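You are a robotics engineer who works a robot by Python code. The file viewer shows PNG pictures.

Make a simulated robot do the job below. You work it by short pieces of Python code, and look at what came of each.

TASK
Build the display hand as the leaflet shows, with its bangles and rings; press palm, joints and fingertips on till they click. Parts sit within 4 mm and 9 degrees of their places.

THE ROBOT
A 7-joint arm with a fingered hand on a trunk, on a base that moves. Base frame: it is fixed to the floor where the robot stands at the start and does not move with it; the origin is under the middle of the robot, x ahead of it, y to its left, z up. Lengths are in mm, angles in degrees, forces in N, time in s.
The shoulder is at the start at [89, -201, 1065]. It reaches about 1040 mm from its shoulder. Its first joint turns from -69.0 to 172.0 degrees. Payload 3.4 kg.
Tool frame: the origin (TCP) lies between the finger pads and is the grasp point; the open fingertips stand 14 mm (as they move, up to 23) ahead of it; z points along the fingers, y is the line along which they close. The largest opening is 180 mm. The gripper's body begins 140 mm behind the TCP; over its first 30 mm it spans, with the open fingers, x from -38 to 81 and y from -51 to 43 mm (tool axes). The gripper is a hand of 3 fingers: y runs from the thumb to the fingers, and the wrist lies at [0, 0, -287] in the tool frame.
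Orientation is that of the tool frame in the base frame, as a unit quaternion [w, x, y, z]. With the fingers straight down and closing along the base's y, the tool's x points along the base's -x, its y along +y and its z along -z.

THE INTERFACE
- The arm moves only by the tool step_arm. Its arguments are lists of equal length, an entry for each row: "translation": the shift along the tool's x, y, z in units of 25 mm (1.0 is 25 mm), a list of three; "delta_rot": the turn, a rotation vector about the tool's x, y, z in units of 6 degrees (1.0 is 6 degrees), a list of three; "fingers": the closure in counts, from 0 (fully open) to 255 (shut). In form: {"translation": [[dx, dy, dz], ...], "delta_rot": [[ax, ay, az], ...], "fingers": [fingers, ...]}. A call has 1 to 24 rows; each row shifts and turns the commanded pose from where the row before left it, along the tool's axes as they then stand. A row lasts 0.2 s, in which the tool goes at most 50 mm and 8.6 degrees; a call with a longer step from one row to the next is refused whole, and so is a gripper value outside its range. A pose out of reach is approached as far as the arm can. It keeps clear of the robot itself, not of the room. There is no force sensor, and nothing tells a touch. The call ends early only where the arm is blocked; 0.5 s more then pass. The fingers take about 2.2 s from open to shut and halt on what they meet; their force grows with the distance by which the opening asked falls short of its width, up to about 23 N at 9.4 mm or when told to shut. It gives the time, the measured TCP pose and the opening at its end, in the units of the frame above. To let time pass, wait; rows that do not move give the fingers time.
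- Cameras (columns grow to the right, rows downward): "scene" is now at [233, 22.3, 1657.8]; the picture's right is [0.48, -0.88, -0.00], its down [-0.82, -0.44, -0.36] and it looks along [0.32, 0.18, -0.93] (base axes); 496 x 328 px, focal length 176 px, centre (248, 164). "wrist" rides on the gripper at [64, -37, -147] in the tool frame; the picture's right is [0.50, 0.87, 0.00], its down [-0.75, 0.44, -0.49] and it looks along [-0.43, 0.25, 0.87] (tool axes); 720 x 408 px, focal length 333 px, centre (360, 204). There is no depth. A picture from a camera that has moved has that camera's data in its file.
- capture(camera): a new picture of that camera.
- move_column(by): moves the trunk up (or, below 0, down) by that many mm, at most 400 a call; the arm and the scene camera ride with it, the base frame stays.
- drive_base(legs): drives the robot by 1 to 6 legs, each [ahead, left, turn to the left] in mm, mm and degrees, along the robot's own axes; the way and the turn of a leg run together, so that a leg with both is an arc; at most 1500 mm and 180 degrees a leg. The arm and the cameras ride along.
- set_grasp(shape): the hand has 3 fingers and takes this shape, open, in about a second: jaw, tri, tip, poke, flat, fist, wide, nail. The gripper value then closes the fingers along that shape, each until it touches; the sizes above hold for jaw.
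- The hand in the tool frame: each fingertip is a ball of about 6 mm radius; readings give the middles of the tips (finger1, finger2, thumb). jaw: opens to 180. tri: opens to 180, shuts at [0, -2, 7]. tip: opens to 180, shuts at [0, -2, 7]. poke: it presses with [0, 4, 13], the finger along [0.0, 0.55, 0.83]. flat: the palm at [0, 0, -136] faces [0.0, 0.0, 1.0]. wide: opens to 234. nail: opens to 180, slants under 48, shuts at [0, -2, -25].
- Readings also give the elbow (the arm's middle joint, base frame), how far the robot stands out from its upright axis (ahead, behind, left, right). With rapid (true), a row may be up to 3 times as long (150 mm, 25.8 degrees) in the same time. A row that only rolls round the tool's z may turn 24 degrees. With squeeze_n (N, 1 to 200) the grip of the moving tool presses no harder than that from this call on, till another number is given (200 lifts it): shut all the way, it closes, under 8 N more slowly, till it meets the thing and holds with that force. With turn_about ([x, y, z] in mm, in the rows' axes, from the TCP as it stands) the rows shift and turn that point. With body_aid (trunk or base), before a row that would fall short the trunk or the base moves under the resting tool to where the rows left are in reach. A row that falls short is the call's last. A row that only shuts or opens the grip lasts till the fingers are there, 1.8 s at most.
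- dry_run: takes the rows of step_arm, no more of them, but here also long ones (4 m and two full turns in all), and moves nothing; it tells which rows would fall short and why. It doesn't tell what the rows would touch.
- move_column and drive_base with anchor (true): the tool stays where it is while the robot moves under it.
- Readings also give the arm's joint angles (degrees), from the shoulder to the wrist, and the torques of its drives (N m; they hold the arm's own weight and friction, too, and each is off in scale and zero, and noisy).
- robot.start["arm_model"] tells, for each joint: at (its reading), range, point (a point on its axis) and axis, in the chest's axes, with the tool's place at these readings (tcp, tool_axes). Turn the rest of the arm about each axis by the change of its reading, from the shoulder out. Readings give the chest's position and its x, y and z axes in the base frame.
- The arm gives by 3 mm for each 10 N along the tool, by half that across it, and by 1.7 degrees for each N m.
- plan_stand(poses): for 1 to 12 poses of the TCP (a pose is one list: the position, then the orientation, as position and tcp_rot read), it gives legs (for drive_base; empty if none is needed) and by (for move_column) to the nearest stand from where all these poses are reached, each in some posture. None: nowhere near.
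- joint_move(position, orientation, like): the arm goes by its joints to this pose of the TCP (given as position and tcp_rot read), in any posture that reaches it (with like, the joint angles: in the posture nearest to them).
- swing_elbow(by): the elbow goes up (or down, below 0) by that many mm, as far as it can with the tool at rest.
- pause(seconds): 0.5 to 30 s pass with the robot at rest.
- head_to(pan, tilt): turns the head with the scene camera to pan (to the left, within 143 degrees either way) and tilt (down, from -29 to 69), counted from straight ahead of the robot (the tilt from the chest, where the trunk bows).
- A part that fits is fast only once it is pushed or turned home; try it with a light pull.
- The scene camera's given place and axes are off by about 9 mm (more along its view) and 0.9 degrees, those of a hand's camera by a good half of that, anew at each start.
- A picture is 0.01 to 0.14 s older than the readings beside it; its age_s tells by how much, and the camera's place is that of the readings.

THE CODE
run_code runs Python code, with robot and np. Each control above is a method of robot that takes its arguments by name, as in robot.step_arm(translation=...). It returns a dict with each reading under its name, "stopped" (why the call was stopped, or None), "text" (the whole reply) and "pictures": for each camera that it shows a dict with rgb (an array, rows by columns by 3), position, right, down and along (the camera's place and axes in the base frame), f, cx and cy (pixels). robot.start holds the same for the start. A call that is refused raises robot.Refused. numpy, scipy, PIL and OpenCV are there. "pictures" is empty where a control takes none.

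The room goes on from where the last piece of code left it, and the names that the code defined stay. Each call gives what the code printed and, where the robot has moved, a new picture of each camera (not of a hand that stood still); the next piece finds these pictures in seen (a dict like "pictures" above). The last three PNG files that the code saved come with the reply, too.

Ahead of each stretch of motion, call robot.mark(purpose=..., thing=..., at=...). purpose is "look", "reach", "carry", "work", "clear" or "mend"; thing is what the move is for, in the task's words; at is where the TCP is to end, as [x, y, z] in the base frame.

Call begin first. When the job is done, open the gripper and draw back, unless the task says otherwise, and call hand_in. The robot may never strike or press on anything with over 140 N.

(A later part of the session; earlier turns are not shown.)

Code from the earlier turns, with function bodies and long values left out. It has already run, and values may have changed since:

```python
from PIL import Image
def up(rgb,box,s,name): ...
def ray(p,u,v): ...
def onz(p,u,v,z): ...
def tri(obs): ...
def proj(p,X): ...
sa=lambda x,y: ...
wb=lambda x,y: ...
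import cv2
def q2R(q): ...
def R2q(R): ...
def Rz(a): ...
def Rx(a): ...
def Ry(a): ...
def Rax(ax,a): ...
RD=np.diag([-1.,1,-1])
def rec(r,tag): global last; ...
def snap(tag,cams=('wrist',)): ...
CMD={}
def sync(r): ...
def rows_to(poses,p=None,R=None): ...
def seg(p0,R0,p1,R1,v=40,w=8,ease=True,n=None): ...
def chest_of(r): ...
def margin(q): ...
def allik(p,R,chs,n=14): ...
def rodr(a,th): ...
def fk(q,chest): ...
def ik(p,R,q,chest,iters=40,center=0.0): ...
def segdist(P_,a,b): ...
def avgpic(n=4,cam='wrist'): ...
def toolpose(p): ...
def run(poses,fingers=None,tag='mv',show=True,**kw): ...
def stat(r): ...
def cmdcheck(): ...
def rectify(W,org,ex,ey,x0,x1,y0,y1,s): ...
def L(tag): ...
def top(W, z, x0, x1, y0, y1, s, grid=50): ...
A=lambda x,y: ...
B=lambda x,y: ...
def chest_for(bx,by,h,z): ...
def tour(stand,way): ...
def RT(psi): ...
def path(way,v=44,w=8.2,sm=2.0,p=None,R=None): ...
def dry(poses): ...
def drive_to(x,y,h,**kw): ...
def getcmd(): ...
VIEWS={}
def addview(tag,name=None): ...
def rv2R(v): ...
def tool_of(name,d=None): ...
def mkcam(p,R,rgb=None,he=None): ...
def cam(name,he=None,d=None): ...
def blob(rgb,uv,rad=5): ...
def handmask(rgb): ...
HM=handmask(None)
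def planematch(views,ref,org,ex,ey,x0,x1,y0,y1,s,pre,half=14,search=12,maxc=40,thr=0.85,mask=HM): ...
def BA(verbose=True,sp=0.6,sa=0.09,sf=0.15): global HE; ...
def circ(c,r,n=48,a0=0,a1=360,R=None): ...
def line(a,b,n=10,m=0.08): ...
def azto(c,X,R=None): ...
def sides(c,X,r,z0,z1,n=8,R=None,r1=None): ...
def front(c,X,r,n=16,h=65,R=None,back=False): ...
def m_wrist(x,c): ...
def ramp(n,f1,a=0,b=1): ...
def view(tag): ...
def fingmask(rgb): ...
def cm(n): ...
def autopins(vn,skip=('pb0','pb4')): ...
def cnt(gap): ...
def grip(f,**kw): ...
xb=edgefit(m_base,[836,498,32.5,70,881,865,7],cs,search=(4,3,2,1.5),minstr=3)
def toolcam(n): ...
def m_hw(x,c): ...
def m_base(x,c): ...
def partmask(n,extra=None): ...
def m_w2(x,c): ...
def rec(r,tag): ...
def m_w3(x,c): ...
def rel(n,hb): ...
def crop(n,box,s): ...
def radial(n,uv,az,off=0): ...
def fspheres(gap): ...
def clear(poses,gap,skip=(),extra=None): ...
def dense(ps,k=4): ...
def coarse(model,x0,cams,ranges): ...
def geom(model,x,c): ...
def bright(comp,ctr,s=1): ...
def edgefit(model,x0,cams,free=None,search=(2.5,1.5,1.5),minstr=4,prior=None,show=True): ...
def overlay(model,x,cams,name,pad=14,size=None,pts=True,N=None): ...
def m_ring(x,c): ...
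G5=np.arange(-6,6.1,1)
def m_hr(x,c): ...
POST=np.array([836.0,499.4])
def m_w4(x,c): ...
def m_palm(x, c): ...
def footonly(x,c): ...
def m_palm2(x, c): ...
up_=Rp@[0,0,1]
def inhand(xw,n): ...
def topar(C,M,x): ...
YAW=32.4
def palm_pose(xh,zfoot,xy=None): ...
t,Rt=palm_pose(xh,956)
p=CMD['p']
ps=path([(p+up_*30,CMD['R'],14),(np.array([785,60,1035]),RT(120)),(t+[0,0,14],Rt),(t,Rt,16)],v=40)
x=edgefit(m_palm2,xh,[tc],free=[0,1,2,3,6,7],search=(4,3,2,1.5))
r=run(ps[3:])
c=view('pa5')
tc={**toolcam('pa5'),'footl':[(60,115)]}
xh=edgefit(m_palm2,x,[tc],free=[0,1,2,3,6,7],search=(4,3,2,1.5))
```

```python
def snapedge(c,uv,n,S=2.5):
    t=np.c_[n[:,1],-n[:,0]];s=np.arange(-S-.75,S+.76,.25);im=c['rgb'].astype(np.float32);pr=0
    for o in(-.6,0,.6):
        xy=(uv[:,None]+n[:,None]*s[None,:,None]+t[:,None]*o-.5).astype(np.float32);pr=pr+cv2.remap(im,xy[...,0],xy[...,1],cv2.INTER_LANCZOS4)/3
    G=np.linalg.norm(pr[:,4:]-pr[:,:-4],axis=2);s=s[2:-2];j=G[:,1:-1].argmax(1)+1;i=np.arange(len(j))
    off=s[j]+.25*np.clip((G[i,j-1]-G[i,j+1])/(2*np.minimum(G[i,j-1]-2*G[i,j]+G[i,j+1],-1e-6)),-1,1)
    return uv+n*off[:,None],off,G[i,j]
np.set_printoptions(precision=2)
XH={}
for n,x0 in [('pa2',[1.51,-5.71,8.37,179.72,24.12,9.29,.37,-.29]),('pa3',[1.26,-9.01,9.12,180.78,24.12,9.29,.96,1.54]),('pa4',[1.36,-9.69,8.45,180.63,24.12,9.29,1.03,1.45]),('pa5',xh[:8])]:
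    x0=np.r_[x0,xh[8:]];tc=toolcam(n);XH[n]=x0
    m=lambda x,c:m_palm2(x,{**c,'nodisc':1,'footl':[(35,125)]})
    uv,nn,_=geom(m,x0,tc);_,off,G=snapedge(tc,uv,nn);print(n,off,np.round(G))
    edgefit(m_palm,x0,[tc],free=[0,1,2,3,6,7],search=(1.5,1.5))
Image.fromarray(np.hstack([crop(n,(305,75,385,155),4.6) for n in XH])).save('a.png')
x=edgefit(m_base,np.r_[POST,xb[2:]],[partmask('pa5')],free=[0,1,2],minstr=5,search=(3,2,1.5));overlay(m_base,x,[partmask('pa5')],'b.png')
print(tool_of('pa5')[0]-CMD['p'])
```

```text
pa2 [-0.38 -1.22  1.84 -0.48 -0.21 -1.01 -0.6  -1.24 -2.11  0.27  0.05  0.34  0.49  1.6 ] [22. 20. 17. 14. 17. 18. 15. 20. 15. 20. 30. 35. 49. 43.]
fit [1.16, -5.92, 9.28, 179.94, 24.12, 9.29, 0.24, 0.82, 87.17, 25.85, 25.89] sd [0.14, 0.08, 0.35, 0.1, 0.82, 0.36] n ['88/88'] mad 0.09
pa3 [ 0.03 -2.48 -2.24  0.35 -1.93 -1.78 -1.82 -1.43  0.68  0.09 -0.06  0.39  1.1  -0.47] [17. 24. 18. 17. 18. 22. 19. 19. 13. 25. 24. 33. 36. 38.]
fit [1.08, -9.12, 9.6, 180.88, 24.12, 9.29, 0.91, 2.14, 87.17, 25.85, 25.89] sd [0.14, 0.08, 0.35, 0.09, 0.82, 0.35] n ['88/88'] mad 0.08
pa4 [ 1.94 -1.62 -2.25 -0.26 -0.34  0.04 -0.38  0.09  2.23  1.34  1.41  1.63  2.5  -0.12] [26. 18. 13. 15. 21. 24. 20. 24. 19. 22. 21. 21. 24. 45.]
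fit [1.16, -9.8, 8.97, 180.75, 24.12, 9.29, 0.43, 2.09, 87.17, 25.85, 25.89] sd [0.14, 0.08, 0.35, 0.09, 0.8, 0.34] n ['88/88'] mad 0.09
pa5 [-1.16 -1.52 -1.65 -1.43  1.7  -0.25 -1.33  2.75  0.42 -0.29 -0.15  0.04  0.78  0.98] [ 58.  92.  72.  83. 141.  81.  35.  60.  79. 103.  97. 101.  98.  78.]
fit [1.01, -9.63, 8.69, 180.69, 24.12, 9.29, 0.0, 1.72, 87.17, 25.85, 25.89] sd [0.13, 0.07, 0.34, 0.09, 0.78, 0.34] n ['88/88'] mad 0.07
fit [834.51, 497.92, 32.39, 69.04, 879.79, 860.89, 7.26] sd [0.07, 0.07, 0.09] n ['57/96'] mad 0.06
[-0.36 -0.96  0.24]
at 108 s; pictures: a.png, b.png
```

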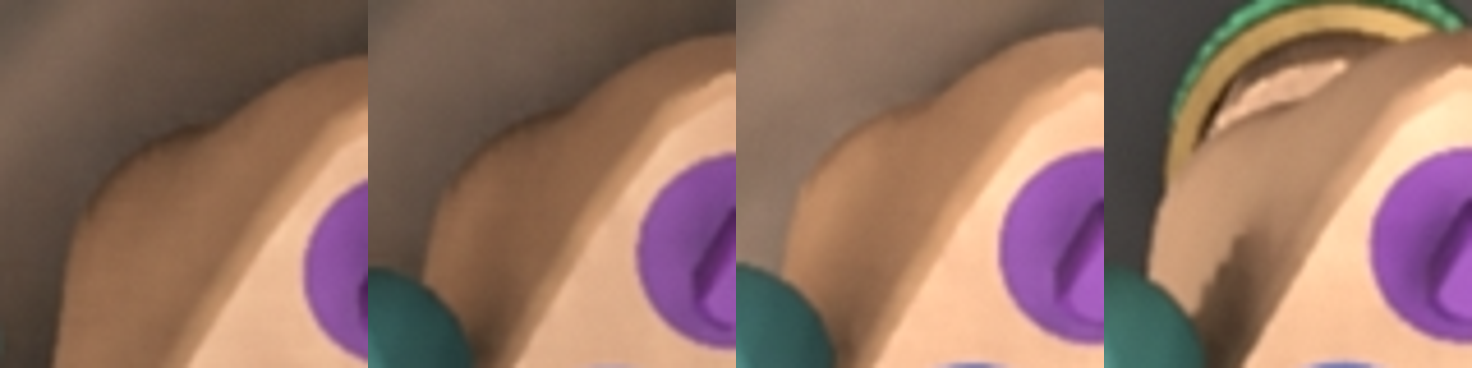

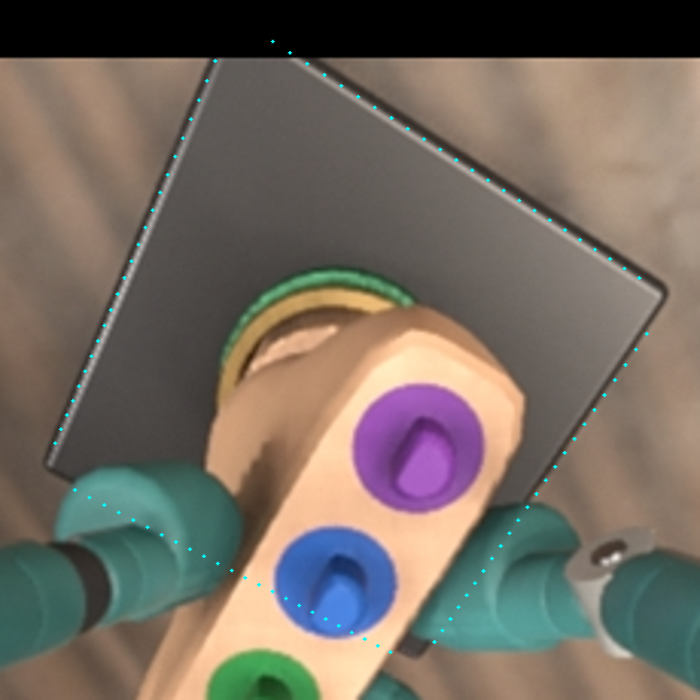

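```python
_mb=m_base
def m_base(x,c):
    C=np.array([x[0],x[1],0]);out=_mb(x,c)
    return [(a[0],a[1],(a[0]-C)*[1,1,0]/50) if i<4 else a for i,a in enumerate(out)]
xbb=np.r_[POST,xb[2:]]
for n in('w5','w6','w7','w8','bg3','bg4','bg5','bg6','bo6','bo7','bo8','pa5'):
    print(n,end=' ');x=edgefit(m_base,xbb,[partmask(n)],free=[0,1,2],minstr=8,search=(4,2,1.5))
overlay(m_base,x,[partmask('pa5')],'b.png')
tc=toolcam('pa5');x0=XH['pa5']
def toplane(c,uv,C,Rm):
    out=[]
    for u,v in uv:
        o,d=ray(c,u,v);nz=Rm[:,2];X=o+d*((C-o)@nz)/(d@nz);out.append(Rm.T@(X-C))
    return np.array(out)
Rm=rv2R([x0[6],x0[7],0])@Rz(x0[3]);F=x0[:3]-Rm@[0,0,x0[8]]
hp=np.array([(197,585),(205,530),(213,490),(228,455),(243,430),(275,385),(300,362),(330,345),(380,320),(420,305),(455,296)])/8+[290,60]
Q=toplane(tc,hp,F,Rm);print(np.degrees(np.arctan2(Q[:,1],Q[:,0])),np.hypot(Q[:,0],Q[:,1]))
ims=[]
for n in('pa2','pa4','pa5'):
    x0=XH[n] if n!='pa2' else np.r_[1.35,-5.8,8.9,179.8,24.12,9.29,.25,.2,xh[8:]];Rm=rv2R([x0[6],x0[7],0])@Rz(x0[3]);F=x0[:3]-Rm@[0,0,x0[8]]
    im=rectify(toolcam(n),F,Rm[:,0],Rm[:,1],-20,30,0,35,10).astype(float);im=np.clip((im-im.min())*255/(im.max()-im.min())*1.3,0,255).astype(np.uint8).copy()
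    for a in range(20,140,5): cv2.circle(im,(int(200+259*np.cos(np.radians(a))),int(350-259*np.sin(np.radians(a)))),1,(0,255,255),-1)
    ims.append(im)
Image.fromarray(np.hstack(ims)).save('a.png')
```

```text
w5 fit [835.06, 498.9, 32.4, 69.04, 879.79, 860.89, 7.26] sd [0.06, 0.06, 0.08] n ['50/96'] mad 0.05
w6 fit [835.93, 499.18, 32.44, 69.04, 879.79, 860.89, 7.26] sd [0.06, 0.06, 0.07] n ['57/96'] mad 0.06
w7 fit [835.09, 498.34, 32.33, 69.04, 879.79, 860.89, 7.26] sd [0.06, 0.05, 0.07] n ['69/96'] mad 0.15
w8 fit [836.2, 499.92, 31.46, 69.04, 879.79, 860.89, 7.26] sd [0.12, 0.13, 0.12] n ['77/96'] mad 0.68
bg3 fit [836.52, 498.64, 32.45, 69.04, 879.79, 860.89, 7.26] sd [0.07, 0.06, 0.09] n ['46/96'] mad 0.07
bg4 fit [836.49, 498.76, 32.3, 69.04, 879.79, 860.89, 7.26] sd [0.08, 0.07, 0.09] n ['67/96'] mad 0.21
bg5 fit [835.58, 498.91, 32.37, 69.04, 879.79, 860.89, 7.26] sd [0.05, 0.05, 0.06] n ['43/96'] mad 0.06
bg6 fit [835.39, 498.75, 31.76, 69.04, 879.79, 860.89, 7.26] sd [0.12, 0.12, 0.11] n ['77/96'] mad 0.47
bo6 fit [836.04, 499.18, 32.37, 69.04, 879.79, 860.89, 7.26] sd [0.07, 0.06, 0.09] n ['51/96'] mad 0.10
bo7 fit [835.3, 499.76, 32.4, 69.04, 879.79, 860.89, 7.26] sd [0.06, 0.05, 0.07] n ['70/96'] mad 0.17
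bo8 fit [836.01, 499.39, 31.8, 69.04, 879.79, 860.89, 7.26] sd [0.12, 0.12, 0.11] n ['77/96'] mad 0.48
pa5 fit [837.45, 497.79, 32.43, 69.04, 879.79, 860.89, 7.26] sd [0.07, 0.07, 0.09] n ['45/96'] mad 0.05
[120.71 109.72 101.6   94.02  88.22  77.24  70.54  63.79  52.65  44.2   37.13] [26.64 25.95 25.88 25.61 25.37 25.3  25.12 24.66 24.42 24.49 24.64]
at 108 s; pictures: b.png, a.png
```

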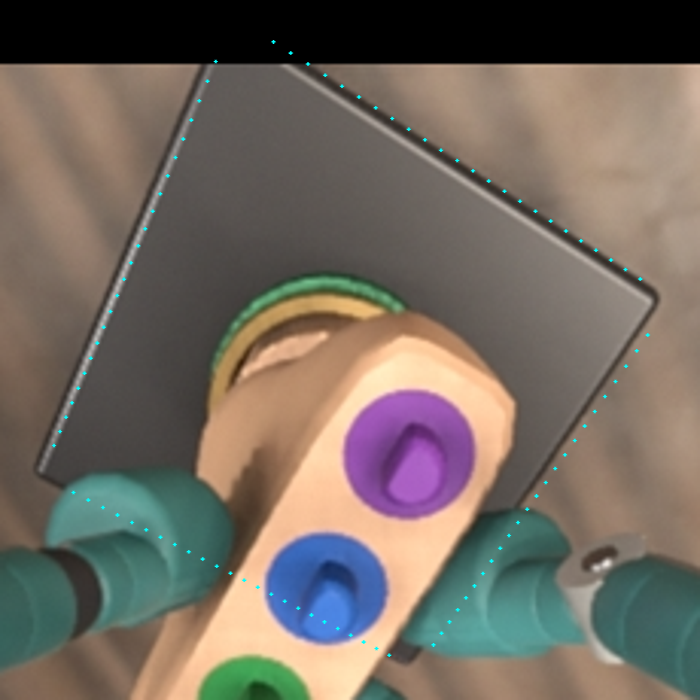

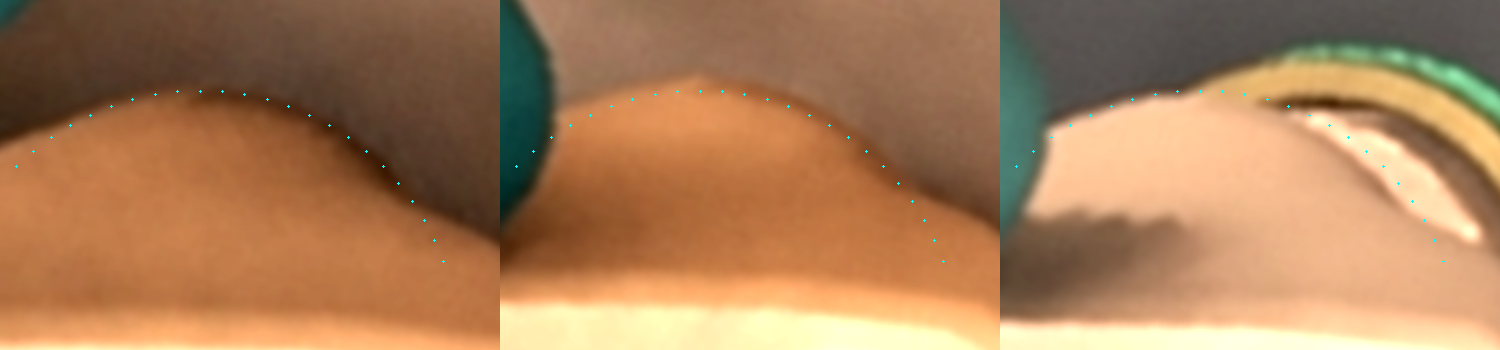

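```python
x=edgefit(m_base,np.r_[834.5,499.3,xb[2:]],[partmask('pa5')],free=[0,1,2],minstr=8,search=(1.5,1.5));overlay(m_base,x,[partmask('pa5')],'b.png')
xh=XH['pa5'].copy();xh[6]=0.05;xh[7]=0.85
p,R=tool_of('pa5');Rh=rv2R([xh[6],xh[7],0])@Rz(xh[3]);Fh=xh[:3]-Rh@[0,0,xh[8]]
print('foot now',p+R@RD@Fh,'axis',(R@RD@Rh)[:,2]*57.3,'yaw',np.degrees(np.arctan2(*(R@RD@Rh)[1::-1,0])),'err',p-CMD['p'])
print(palm_pose(xh,949)[0],CMD['p'])
```

```text
fit [834.47, 499.34, 32.75, 69.04, 879.79, 860.89, 7.26] sd [338.07, 213.8, 1.46] n ['2/96'] mad 0.00
foot now [833.99 500.2  955.93] axis [ 1.04 -0.73 57.29] yaw 32.13078012998241 err [-0.36 -0.96  0.24]
[ 841.78  491.65 1027.39] [ 841.51  492.39 1033.87]
at 108 s; pictures: b.png
```

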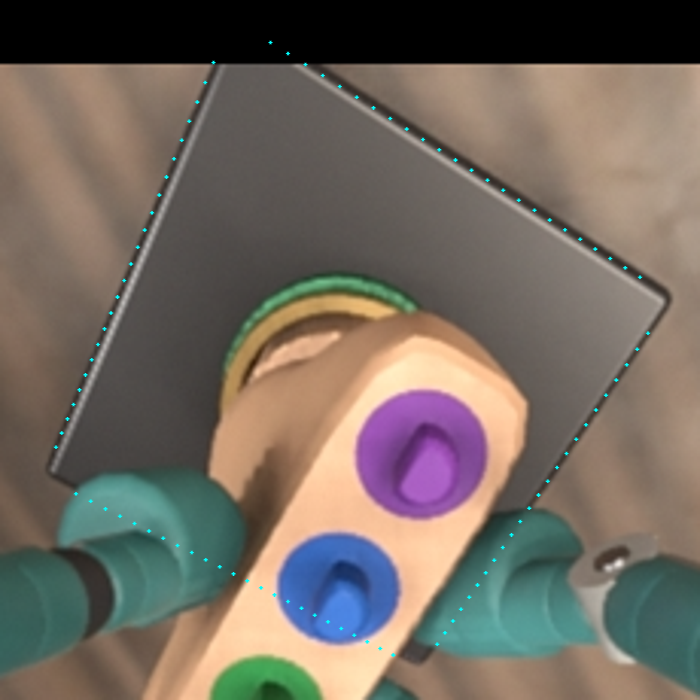

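```python
def m_base(x,c):
    # cx,cy,yaw,half,ztop,bevel
    out=[];bv=x[5];R=Rz(x[2]);C=np.array([x[0],x[1],0]);R0=Rz(32.4);C0=np.r_[POST,880]
    for a in(0,90,180,270):
        nrm=R@Rz(a)@[1,0,0];tn=np.cross([0,0,1],nrm);n0=R0@Rz(a)@[1,0,0];d=c['position']-(C0+70*n0);s=d@n0
        if s>3: o=nrm*x[3]+[0,0,x[4]-18+1]
        else: t=np.arctan2(max(-s,0),d[2]);o=nrm*(x[3]+bv*(np.cos(t)-1))+np.array([0,0,x[4]+bv*(np.sin(t)-1)])
        P_,T_=line(C+o-tn*66,C+o+tn*66,26,0);out.append((P_,T_,np.repeat([nrm],26,0)))
    return out
xbb=np.r_[835.8,499.6,32.4,70,880,2]
for n in('w8','bg6','bo8','w7','bo7','pa5'):
    c=partmask(n);x=coarse(m_base,xbb,[c],{0:G5/2,1:G5/2,3:[-1,0,1]});print(n,end=' ');x=edgefit(m_base,x,[c],free=[0,1,2,3],minstr=8,search=(2,1.5))
    if n=='bo8':overlay(m_base,x,[c],'a.png')
overlay(m_base,x,[c],'b.png')
```

```text
w8 fit [836.25, 499.83, 32.4, 69.76, 880.0, 2.0] sd [0.05, 0.05, 0.06, 0.04] n ['83/104'] mad 0.04
bg6 fit [835.4, 498.62, 32.42, 69.53, 880.0, 2.0] sd [0.06, 0.05, 0.06, 0.04] n ['81/104'] mad 0.06
bo8 fit [836.15, 499.22, 32.44, 69.53, 880.0, 2.0] sd [0.06, 0.06, 0.07, 0.04] n ['80/104'] mad 0.07
w7 fit [835.21, 499.04, 32.39, 69.57, 880.0, 2.0] sd [0.04, 0.05, 0.05, 0.04] n ['77/104'] mad 0.06
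bo7 fit [835.42, 500.49, 32.46, 69.58, 880.0, 2.0] sd [0.04, 0.05, 0.05, 0.04] n ['79/104'] mad 0.10
pa5 fit [835.58, 499.98, 32.36, 69.45, 880.0, 2.0] sd [0.07, 0.09, 0.08, 0.07] n ['60/104'] mad 0.02
at 108 s; pictures: a.png, b.png
```

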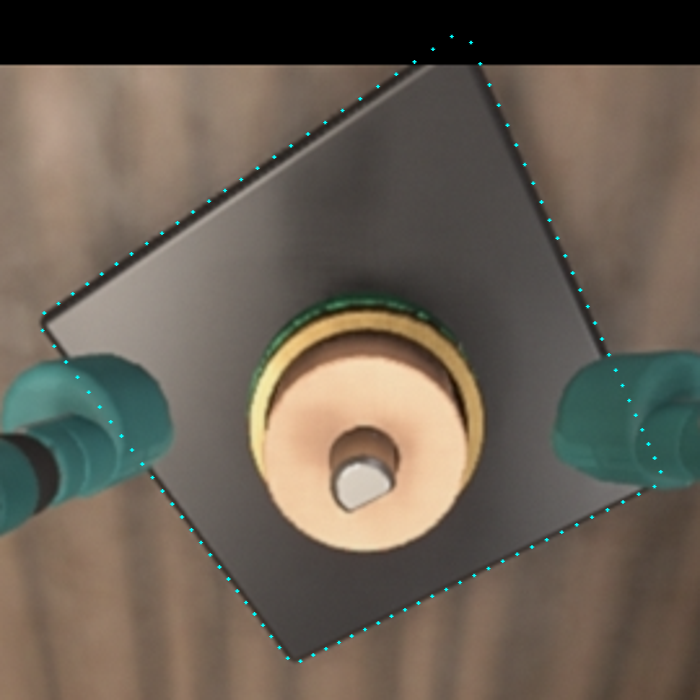

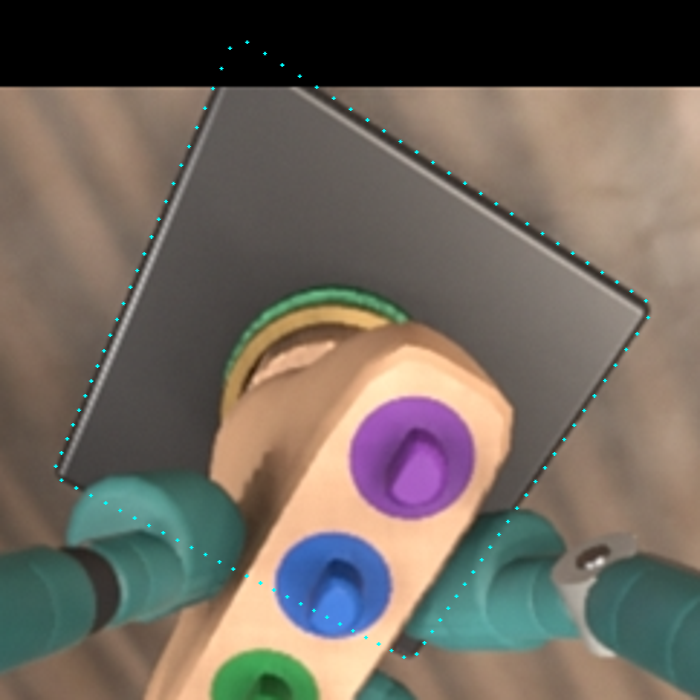

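```python
POST=np.array([835.7,499.6]);xbb=np.r_[POST,32.4,69.55,880,2]
t,Rt=palm_pose(xh,947.5,POST+[0.2,0.6])
r=run(path([(t,Rt)],v=4,w=1));c=view('pa6')
def basefit(n,show=False):
    c=partmask(n);x=coarse(m_base,xbb,[c],{0:G5/2,1:G5/2});return edgefit(m_base,x,[c],free=[0,1,2],minstr=8,search=(2,1.5),show=show)
def palmstate(n):
    x=edgefit(m_palm,XH['pa5'],[toolcam(n)],free=[0,1,2,3,6,7],search=(3,1.5,1.5))
    p,R=tool_of(n);print('foot',p+R@RD@Fh,'base',basefit(n)[:3],'err',p-CMD['p']);return x
x=palmstate('pa6');up(c['rgb'],(290,60,440,210),6,'b.png')
```

```text
t 109.2 pos [840.7, 491.4, 1025.6] err [-0.98 -1.05 -0.29] ang [0.3  0.05 0.24] gap 33.8 q [82.3, 59.1, -75.0, 54.9, -98.0, 94.6, -80.1] chest [64.0, 405.9, 1320.8]
fit [0.98, -9.64, 8.75, 180.69, 24.12, 9.29, 0.04, 1.76, 87.17, 25.85, 25.89] sd [0.13, 0.07, 0.34, 0.09, 0.79, 0.34] n ['88/88'] mad 0.07
foot [835.48 499.85 947.45] base [835.71 499.91  32.34] err [-0.25 -0.71 -0.1 ]
at 109 s; pictures: scene, wrist, b.png
```

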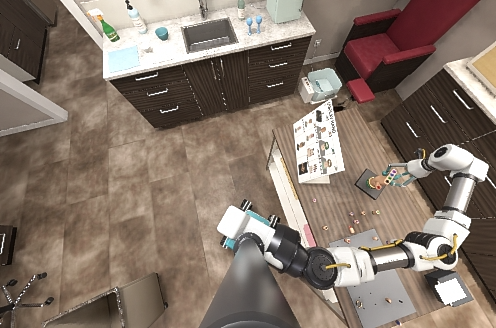

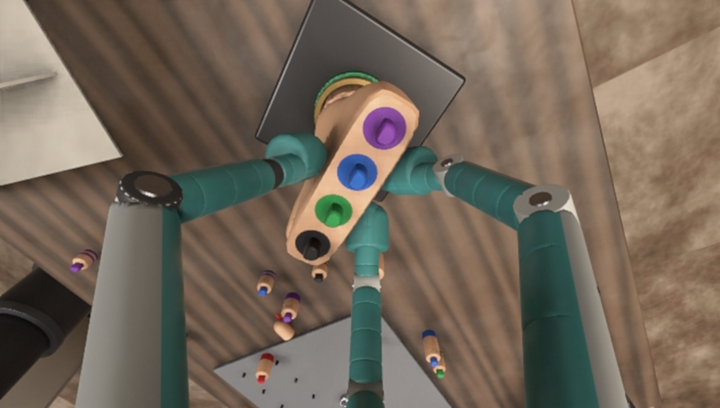

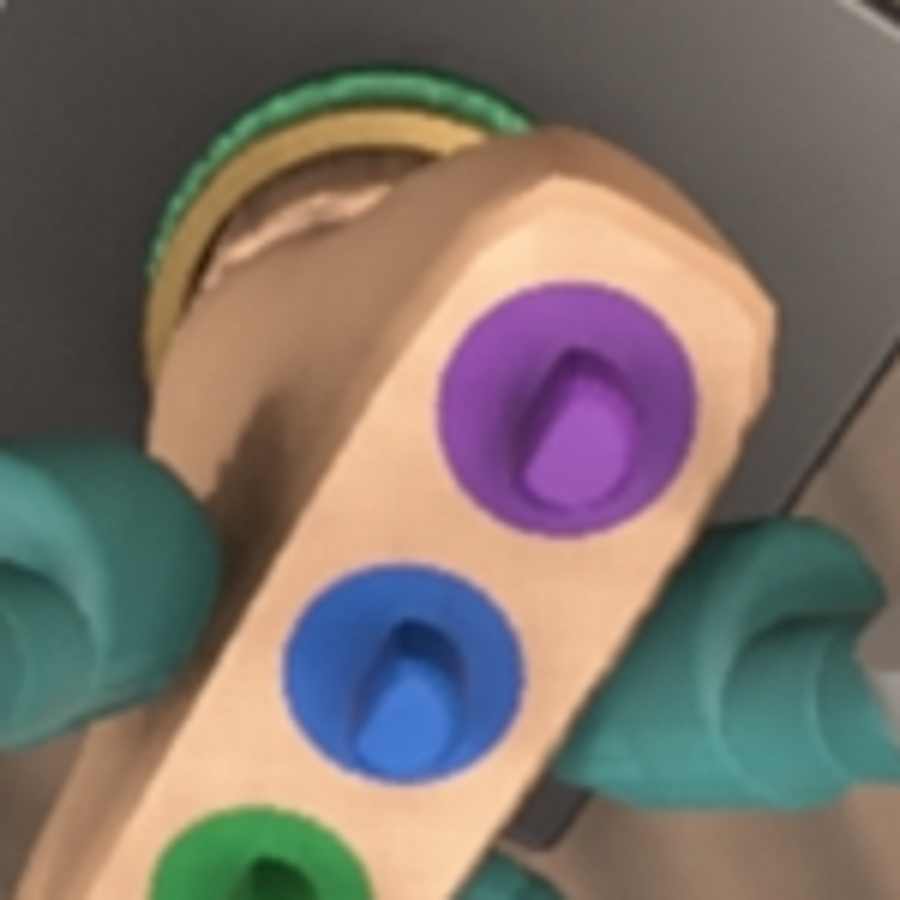

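```python
def basez(n):
    c=partmask(n);x=coarse(m_base,xbb,[c],{0:G5/2,1:G5/2,4:[-4,-2,0,2,4]});return edgefit(m_base,x,[c],free=[0,1,2,4],minstr=8,search=(2,1.5),show=False)
def palmstate(n):
    x=coarse(m_palm,XH['pa5'],[toolcam(n)],{0:G5/2,1:G5/2,2:[0,2,4]})
    x=edgefit(m_palm,x,[toolcam(n)],free=[0,1,2,3,6,7],search=(2,1.5,1.5))
    p,R=tool_of(n);b=basez(n);top=p+R@RD@x[:3]
    print('top-base',top-[b[0],b[1],b[4]],'true tool z - cmd',p[2]-(b[4]-880)-CMD['p'][2],'tq',last['joint torques']);return x
palmstate('pa6')
robot.mark(purpose='work',thing='palm',at=[841.7,492.4,1000])
p=CMD['p'].copy()
r=run([(p+[0.1,0,-d],Rt) for d in(2,4.5,7,9.5,12)]);print(r['fingertips']);c=view('pa7');x=palmstate('pa7')
```

```text
fit [0.98, -9.64, 8.75, 180.69, 24.12, 9.29, 0.04, 1.76, 87.17, 25.85, 25.89] sd [0.13, 0.07, 0.34, 0.09, 0.79, 0.34] n ['88/88'] mad 0.07
top-base [ -0.08  -0.48 154.28] true tool z - cmd -0.4302667146512249 tq [20.51, 3.36, 10.1, 0.25, 1.04, -0.05, 0.07]
t 110.6 pos [843.1, 491.8, 1014.9] err [ 1.32 -0.65  1.01] ang [0.3  0.05 0.24] gap 33.4 q [81.3, 59.1, -75.0, 54.7, -97.8, 93.5, -80.3] chest [63.9, 405.7, 1320.8]
[[10.9, 8.7, 4.5], [-10.9, 9.1, 5.7], [0.2, -27.9, 7.0]]
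fit [0.88, -9.6, 8.69, 180.77, 24.12, 9.29, -0.05, 1.37, 87.17, 25.85, 25.89] sd [0.13, 0.07, 0.34, 0.09, 0.79, 0.34] n ['88/88'] mad 0.07
top-base [ -0.63   0.86 150.39] true tool z - cmd 7.731193811823232 tq [20.41, 4.74, 9.94, 0.6, 0.99, -0.2, 0.07]
at 111 s; pictures: scene, wrist
```

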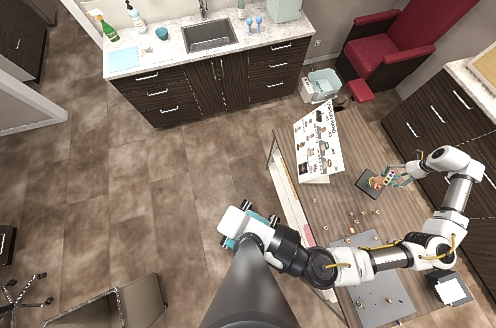

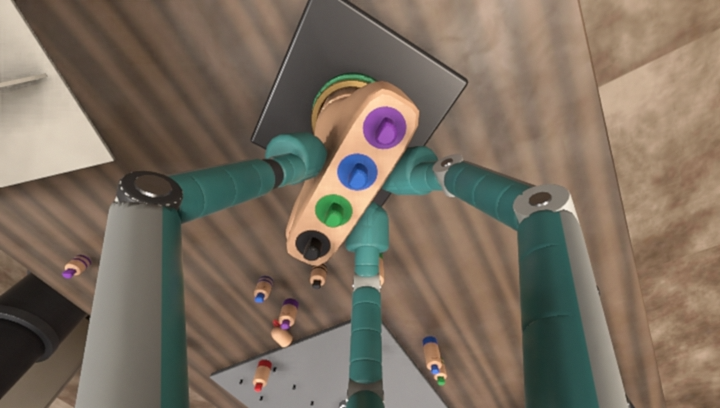

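```python
def woodcam(n):
    c=partmask(n);a=c['rgb'].astype(np.float32);w=np.clip((a[...,0]-a[...,2])*3,0,255);return c,{**c,'rgb':np.repeat(w[...,None],3,2)}
def basez(n,free=(0,1,2,4)):
    c,w=woodcam(n);x=coarse(m_base,xbb,[w],{0:G5/2,1:G5/2,4:[-3,0,3]});x=edgefit(m_base,x,[w],free=free,minstr=8,search=(2,1.5),show=False)
    return edgefit(m_base,x,[c],free=free,minstr=8,search=(1,1),show=False)
for n in('pa5','pa6','pa7'): print(basez(n))
x=palmstate('pa7');overlay(m_base,basez('pa7'),[cm('pa7')],'a.png')
```

```text
[835.52 499.89  32.36  69.55 879.56   2.  ]
[835.72 499.9   32.36  69.55 880.34   2.  ]
[836.42 499.76  32.41  69.55 879.92   2.  ]
fit [0.88, -9.6, 8.69, 180.77, 24.12, 9.29, -0.05, 1.37, 87.17, 25.85, 25.89] sd [0.13, 0.07, 0.34, 0.09, 0.79, 0.34] n ['88/88'] mad 0.07
top-base [  0.57  -1.05 143.75] true tool z - cmd 1.0873408006441423 tq [20.41, 4.74, 9.94, 0.6, 0.99, -0.2, 0.07]
at 111 s; pictures: a.png
```

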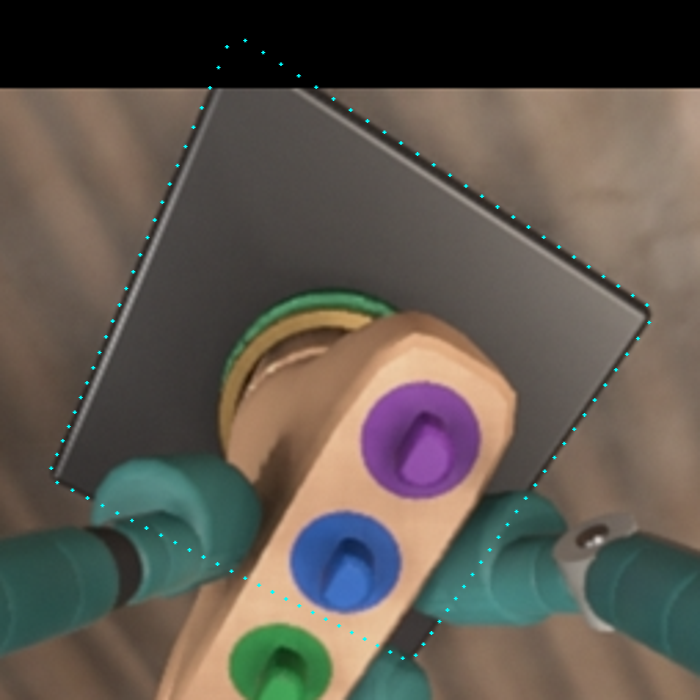

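```python
p=CMD['p'].copy()
r=run([(p+[-0.2,0.3,-d],Rt) for d in(2.5,5,7.5,10,12,13)]);print(r['fingertips']);c=view('pa8');x=palmstate('pa8')
```

```text
t 111.9 pos [840.7, 491.4, 1005.7] err [-0.88 -1.35  4.81] ang [ 0.33 -0.06  0.1 ] gap 33.5 q [80.4, 59.0, -75.0, 54.7, -97.8, 92.6, -80.1] chest [61.6, 405.1, 1321.3]
[[11.7, 9.1, 5.3], [-10.9, 9.1, 5.7], [0.2, -27.9, 7.0]]
fit [0.73, -9.68, 8.85, 180.83, 24.12, 9.29, 0.3, 1.21, 87.17, 25.85, 25.89] sd [0.13, 0.07, 0.33, 0.09, 0.78, 0.33] n ['88/88'] mad 0.06
top-base [ -0.09  -0.23 135.32] true tool z - cmd 5.514967950615414 tq [16.33, 2.27, 7.41, 0.35, 0.9, 0.04, 0.07]
at 112 s; pictures: scene, wrist
```

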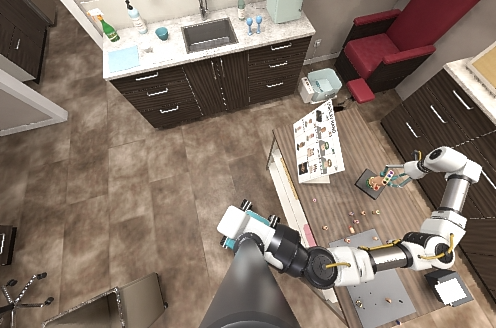

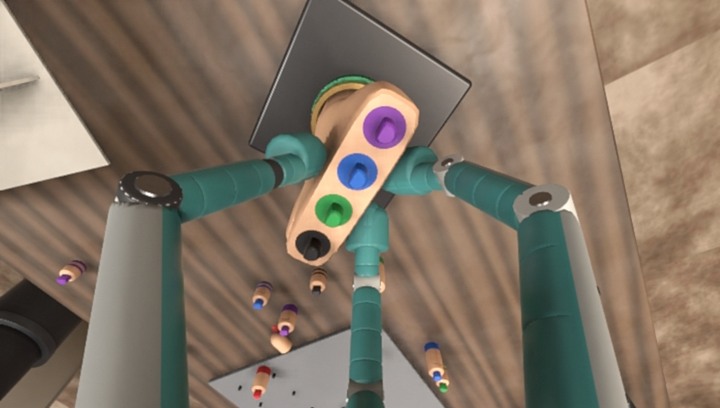

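```python
p=CMD['p'].copy()
r=run([(p+[0,0,-d],Rt) for d in(2,4,6,8)],squeeze_n=22);print(r['fingertips']);c=view('pa9');x=palmstate('pa9')
```

```text
t 113.3 pos [839.9, 494.8, 1002.6] err [-1.68  2.05  9.71] ang [ 0.44 -0.03  0.1 ] gap 34.4 q [80.0, 58.6, -75.0, 54.0, -97.7, 92.1, -80.3] chest [60.0, 405.3, 1321.4]
[[5.1, 12.3, 3.1], [-3.8, 11.4, 3.7], [-0.2, -24.9, 5.7]]
fit [0.9, -6.96, 12.13, 180.86, 24.12, 9.29, 0.38, 1.08, 87.17, 25.85, 25.89] sd [0.13, 0.08, 0.31, 0.09, 0.77, 0.32] n ['88/88'] mad 0.08
top-base [ -0.16  -0.59 135.2 ] true tool z - cmd 10.118504162659178 tq [11.25, 5.09, 3.84, -0.84, -0.36, 0.05, 0.1]
at 113 s; pictures: scene, wrist
```

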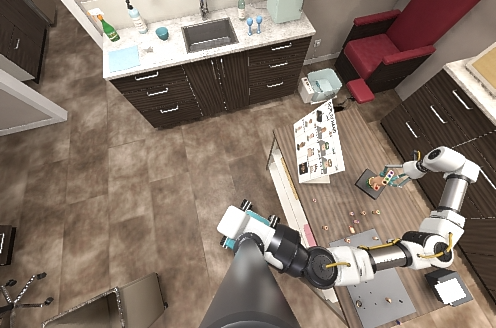

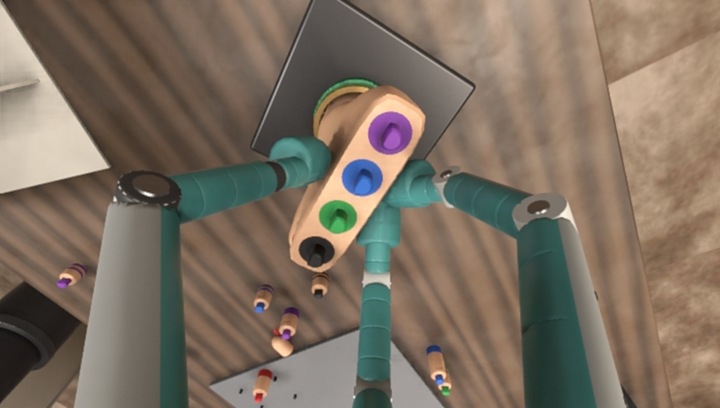

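```python
p=CMD['p'].copy()
r=run([(p+[0,0,-d],Rt) for d in(2.5,5,7.5,10)]);print(r['fingertips']);c=view('pa10');XH['pa5']=x.copy();x=palmstate('pa10')
up(c['rgb'],(290,60,440,210),6,'b.png')
```

```text
t 114.4 pos [840.1, 494.0, 1002.5] err [-1.48  1.25 19.61] ang [ 0.72 -0.18  0.24] gap 34.5 q [79.5, 58.4, -74.8, 53.3, -97.5, 91.4, -80.9] chest [55.4, 404.7, 1320.9]
[[5.1, 12.3, 3.1], [-4.1, 13.4, 3.2], [0.0, -24.6, 5.6]]
fit [0.89, -6.78, 13.34, 180.9, 24.12, 9.29, 0.71, 0.76, 87.17, 25.85, 25.89] sd [0.13, 0.08, 0.32, 0.09, 0.76, 0.33] n ['88/88'] mad 0.06
top-base [ -0.02  -0.13 135.34] true tool z - cmd 19.018972705086753 tq [3.9, 0.52, -1.2, -0.8, -1.01, -0.58, 0.08]
at 114 s; pictures: scene, wrist, b.png
```

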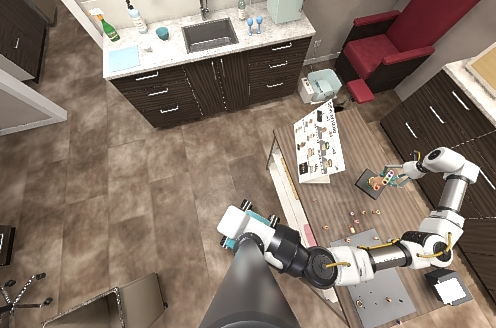

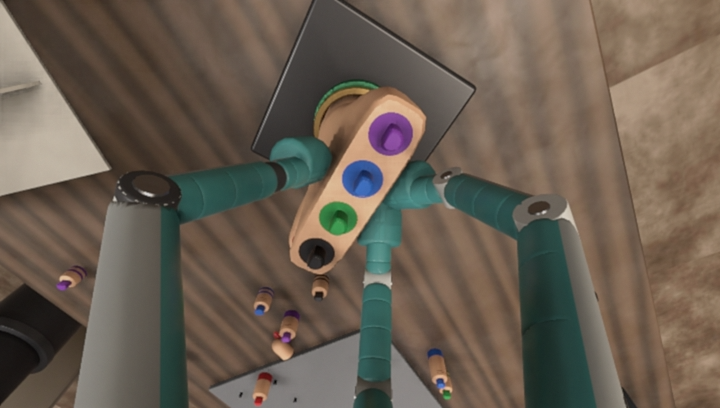

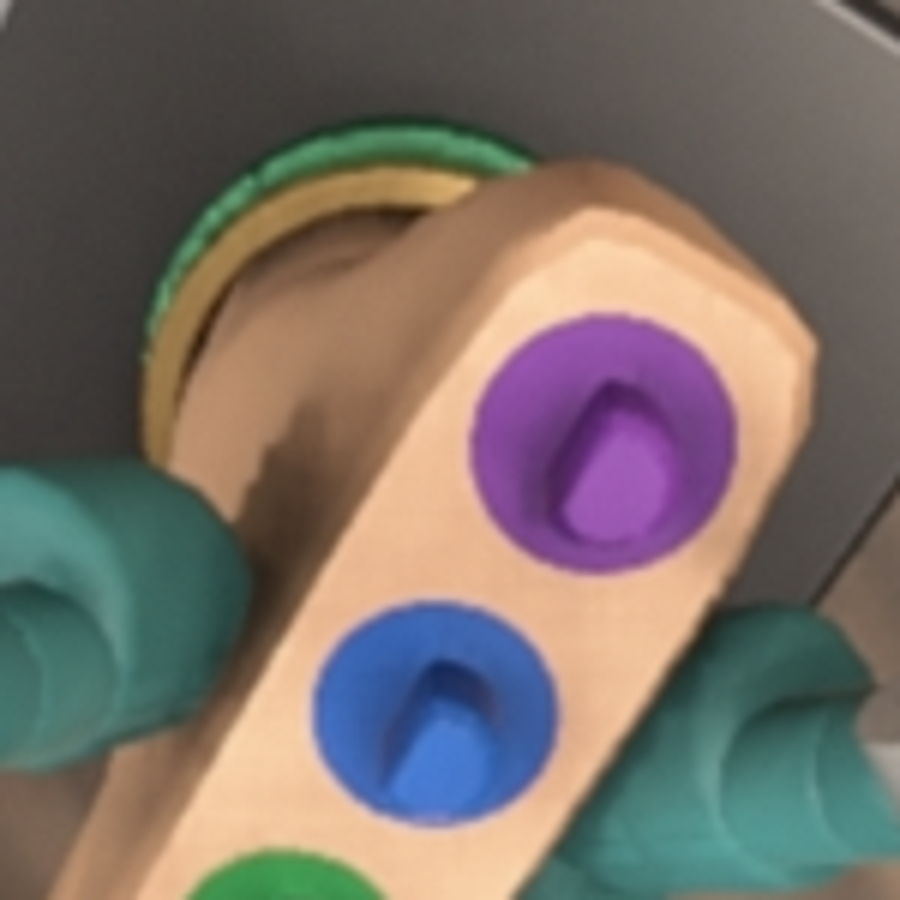

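```python
p=CMD['p'].copy()
r=run([(np.r_[p[:2],z],Rt) for z in(990,998,1003,1006,1009)]);print(r['fingertips']);c=view('pa11');x=palmstate('pa11');print(basez('pa11'))
```

```text
t 115.6 pos [841.4, 493.2, 1005.1] err [-0.18  0.45 -3.9 ] ang [0.06 0.46 0.24] gap 32.5 q [80.3, 58.9, -74.9, 54.7, -97.8, 93.0, -80.1] chest [63.7, 406.5, 1320.8]
[[4.6, 11.2, 3.5], [-3.5, 10.8, 3.3], [-0.1, -25.7, 5.8]]
fit [1.0, -7.85, 10.08, 180.74, 24.12, 9.29, 0.44, 1.61, 87.17, 25.85, 25.89] sd [0.13, 0.08, 0.33, 0.09, 0.76, 0.33] n ['88/88'] mad 0.06
top-base [ -0.17  -0.54 135.18] true tool z - cmd -3.9697636604353193 tq [24.74, 10.25, 11.61, -0.29, 0.15, 0.74, 0.12]
[836.57 499.47  32.45  69.55 880.38   2.  ]
at 116 s; pictures: scene, wrist
```

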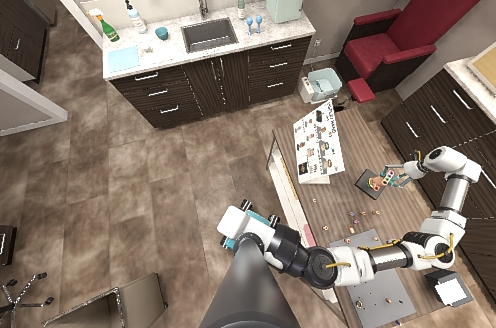

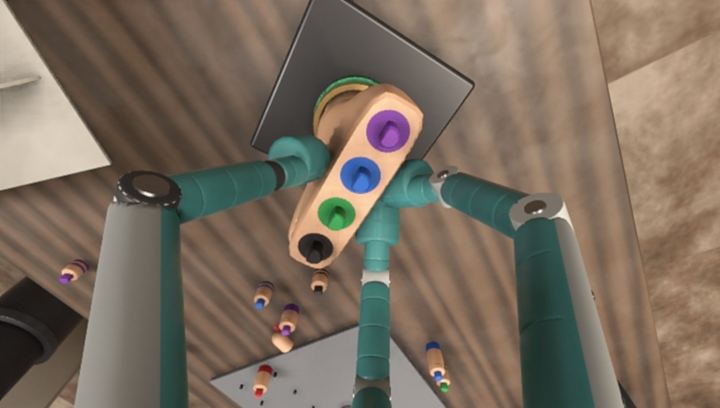

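```python
robot.mark(purpose='clear',thing='palm',at=[841,492,1060])
p=CMD['p'].copy()
r=run([(np.r_[p[:2],1005],Rt)],[cnt(62)],show=False)
r=grip(cnt(62));assert r['finger_gap']>55
r=run(path([(np.r_[p[:2]+[-3,4],1065],RT(212.4),26)]));c=view('pa12')
xpal=edgefit(m_palm,np.r_[POST,1015.2,32.4,24.12,9.29,0,0],[cm('pa12')],free=[0,1,2,3],search=(3,2,1.5));print(basez('pa12'))
up(c['rgb'],(290,50,450,230),6,'b.png')
```

```text
t 117.3 pos [842.4, 491.1, 1006.8] err [ 0.82 -1.65  1.8 ] ang [-0.14 -0.07  0.1 ] gap 62.8 q [80.4, 58.9, -75.0, 54.8, -98.1, 92.9, -80.0] chest [63.3, 405.1, 1320.4]
tips [[30.4, 19.2, 7.1], [-32.5, 19.3, 6.5], [-0.1, -37.8, 7.1]]
t 118.9 pos [837.4, 494.8, 1065.9] err [-1.18 -1.95  0.9 ] ang [-0.06  0.22 -0.13] gap 62.9 q [85.7, 59.2, -74.0, 56.3, -99.0, 98.6, -79.3] chest [63.3, 405.2, 1320.4]
fit [835.79, 498.98, 1014.49, 32.55, 24.12, 9.29, 0.0, 0.0] sd [0.07, 0.1, 0.35, 0.1] n ['88/88'] mad 0.08
[836.11 499.66  32.32  69.55 880.61   2.  ]
at 119 s; pictures: scene, wrist, b.png
```

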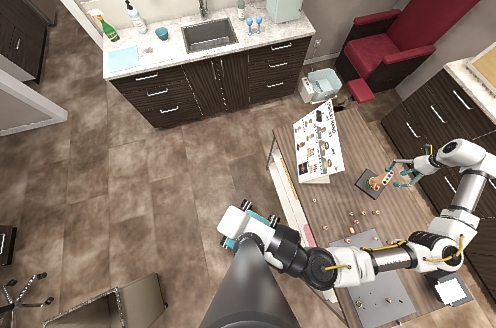

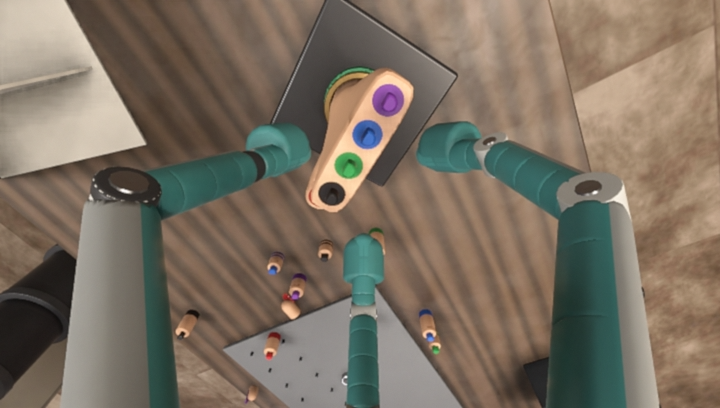

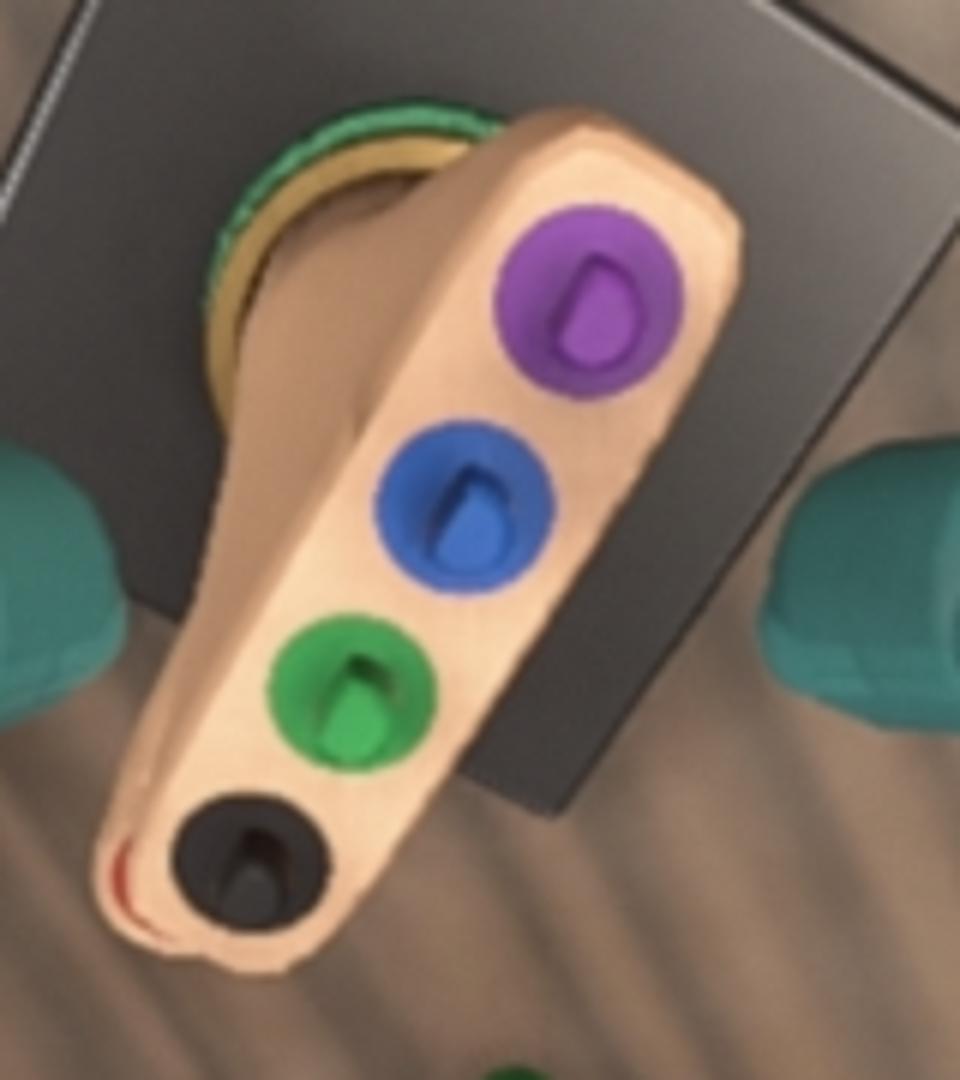

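```python
POS={'Pb':(646,314,885),'Bb':(778,175,887),'Gb':(772,335,890),'Kb':(465,337,887),'Rb':(555,245,890),'Pm':(465,490,878),'Bm':(638,360,880),'Gm':(771,130,880),'Km':(708,347,880),'Pt':(432,137,873),'Bt':(640,-150,875),'Gt':(708,215,880),'Kt':(633,-55,880),'Rt':(610,288,872)}
def bodymask(n):
    m=fingmask(VIEWS[n]['rgb']);S=fspheres(VIEWS[n]['gap']);c=toolcam(n)
    for f in range(3):
        s=S[f*11:(f+1)*11];X=s[:,:3]@RD.T;uv=proj(c,X);d=(X-c['position'])@c['along']
        for i in range(3,10):
            if d[i+1]>15: cv2.line(m,tuple(uv[i].astype(int)),tuple(uv[i+1].astype(int)),1,int(2*(s[i,3]-2)*333/d[i]))
    return m
def seenin(k,X=None,maxn=6,hw=24,views=None):
    X=np.array(POS[k] if X is None else X,float);out=[]
    for n in views or VIEWS:
        c=cam(n);d=(X-c['position'])@c['along']
        if d<60:continue
        uv=proj(c,np.array([X,X+[0,0,12]]))
        if (uv[:,0]<8).any() or (uv[:,0]>712).any() or (uv[:,1]<8).any() or (uv[:,1]>400).any():continue
        if 'bm' not in VIEWS[n]:VIEWS[n]['bm']=HM if VIEWS[n]['gap']>175 else bodymask(n)
        if any(VIEWS[n]['bm'][int(v),int(u)] for u,v in uv):continue
        out.append((d,n))
    out.sort();res=[]
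    for d,n in out:
        if all(np.linalg.norm(cam(n)['position']-cam(m)['position'])>40 for m in res):res.append(n)
    return res[:maxn]
def montage(keys,name,N=230,maxn=6,hw=30):
    rows=[]
    for k in keys:
        X=np.array(POS[k],float);ims=[]
        for n in seenin(k,maxn=maxn):
            c=cam(n);d=(X-c['position'])@c['along'];u,v=proj(c,X);h=hw*333/d
            im=np.array(Image.fromarray(c['rgb']).crop((u-h,v-h,u+h,v+h)).resize((N,N),Image.BICUBIC))
            cv2.putText(im,f'{k} {n} az{azto(c,X)[0]:.0f}',(3,14),0,0.5,(255,255,0),1);ims.append(im)
        ims+=[np.zeros((N,N,3),np.uint8)]*(maxn-len(ims));rows.append(np.hstack(ims))
    Image.fromarray(np.vstack(rows)).save(name)
montage(['Pb','Bb','Gb','Kb','Rb'],'a.png');montage(['Pm','Bm','Gm','Km'],'b.png');montage(['Pt','Bt','Gt','Kt','Rt'],'c.png')
```

```text
at 119 s; pictures: a.png, b.png, c.png
```

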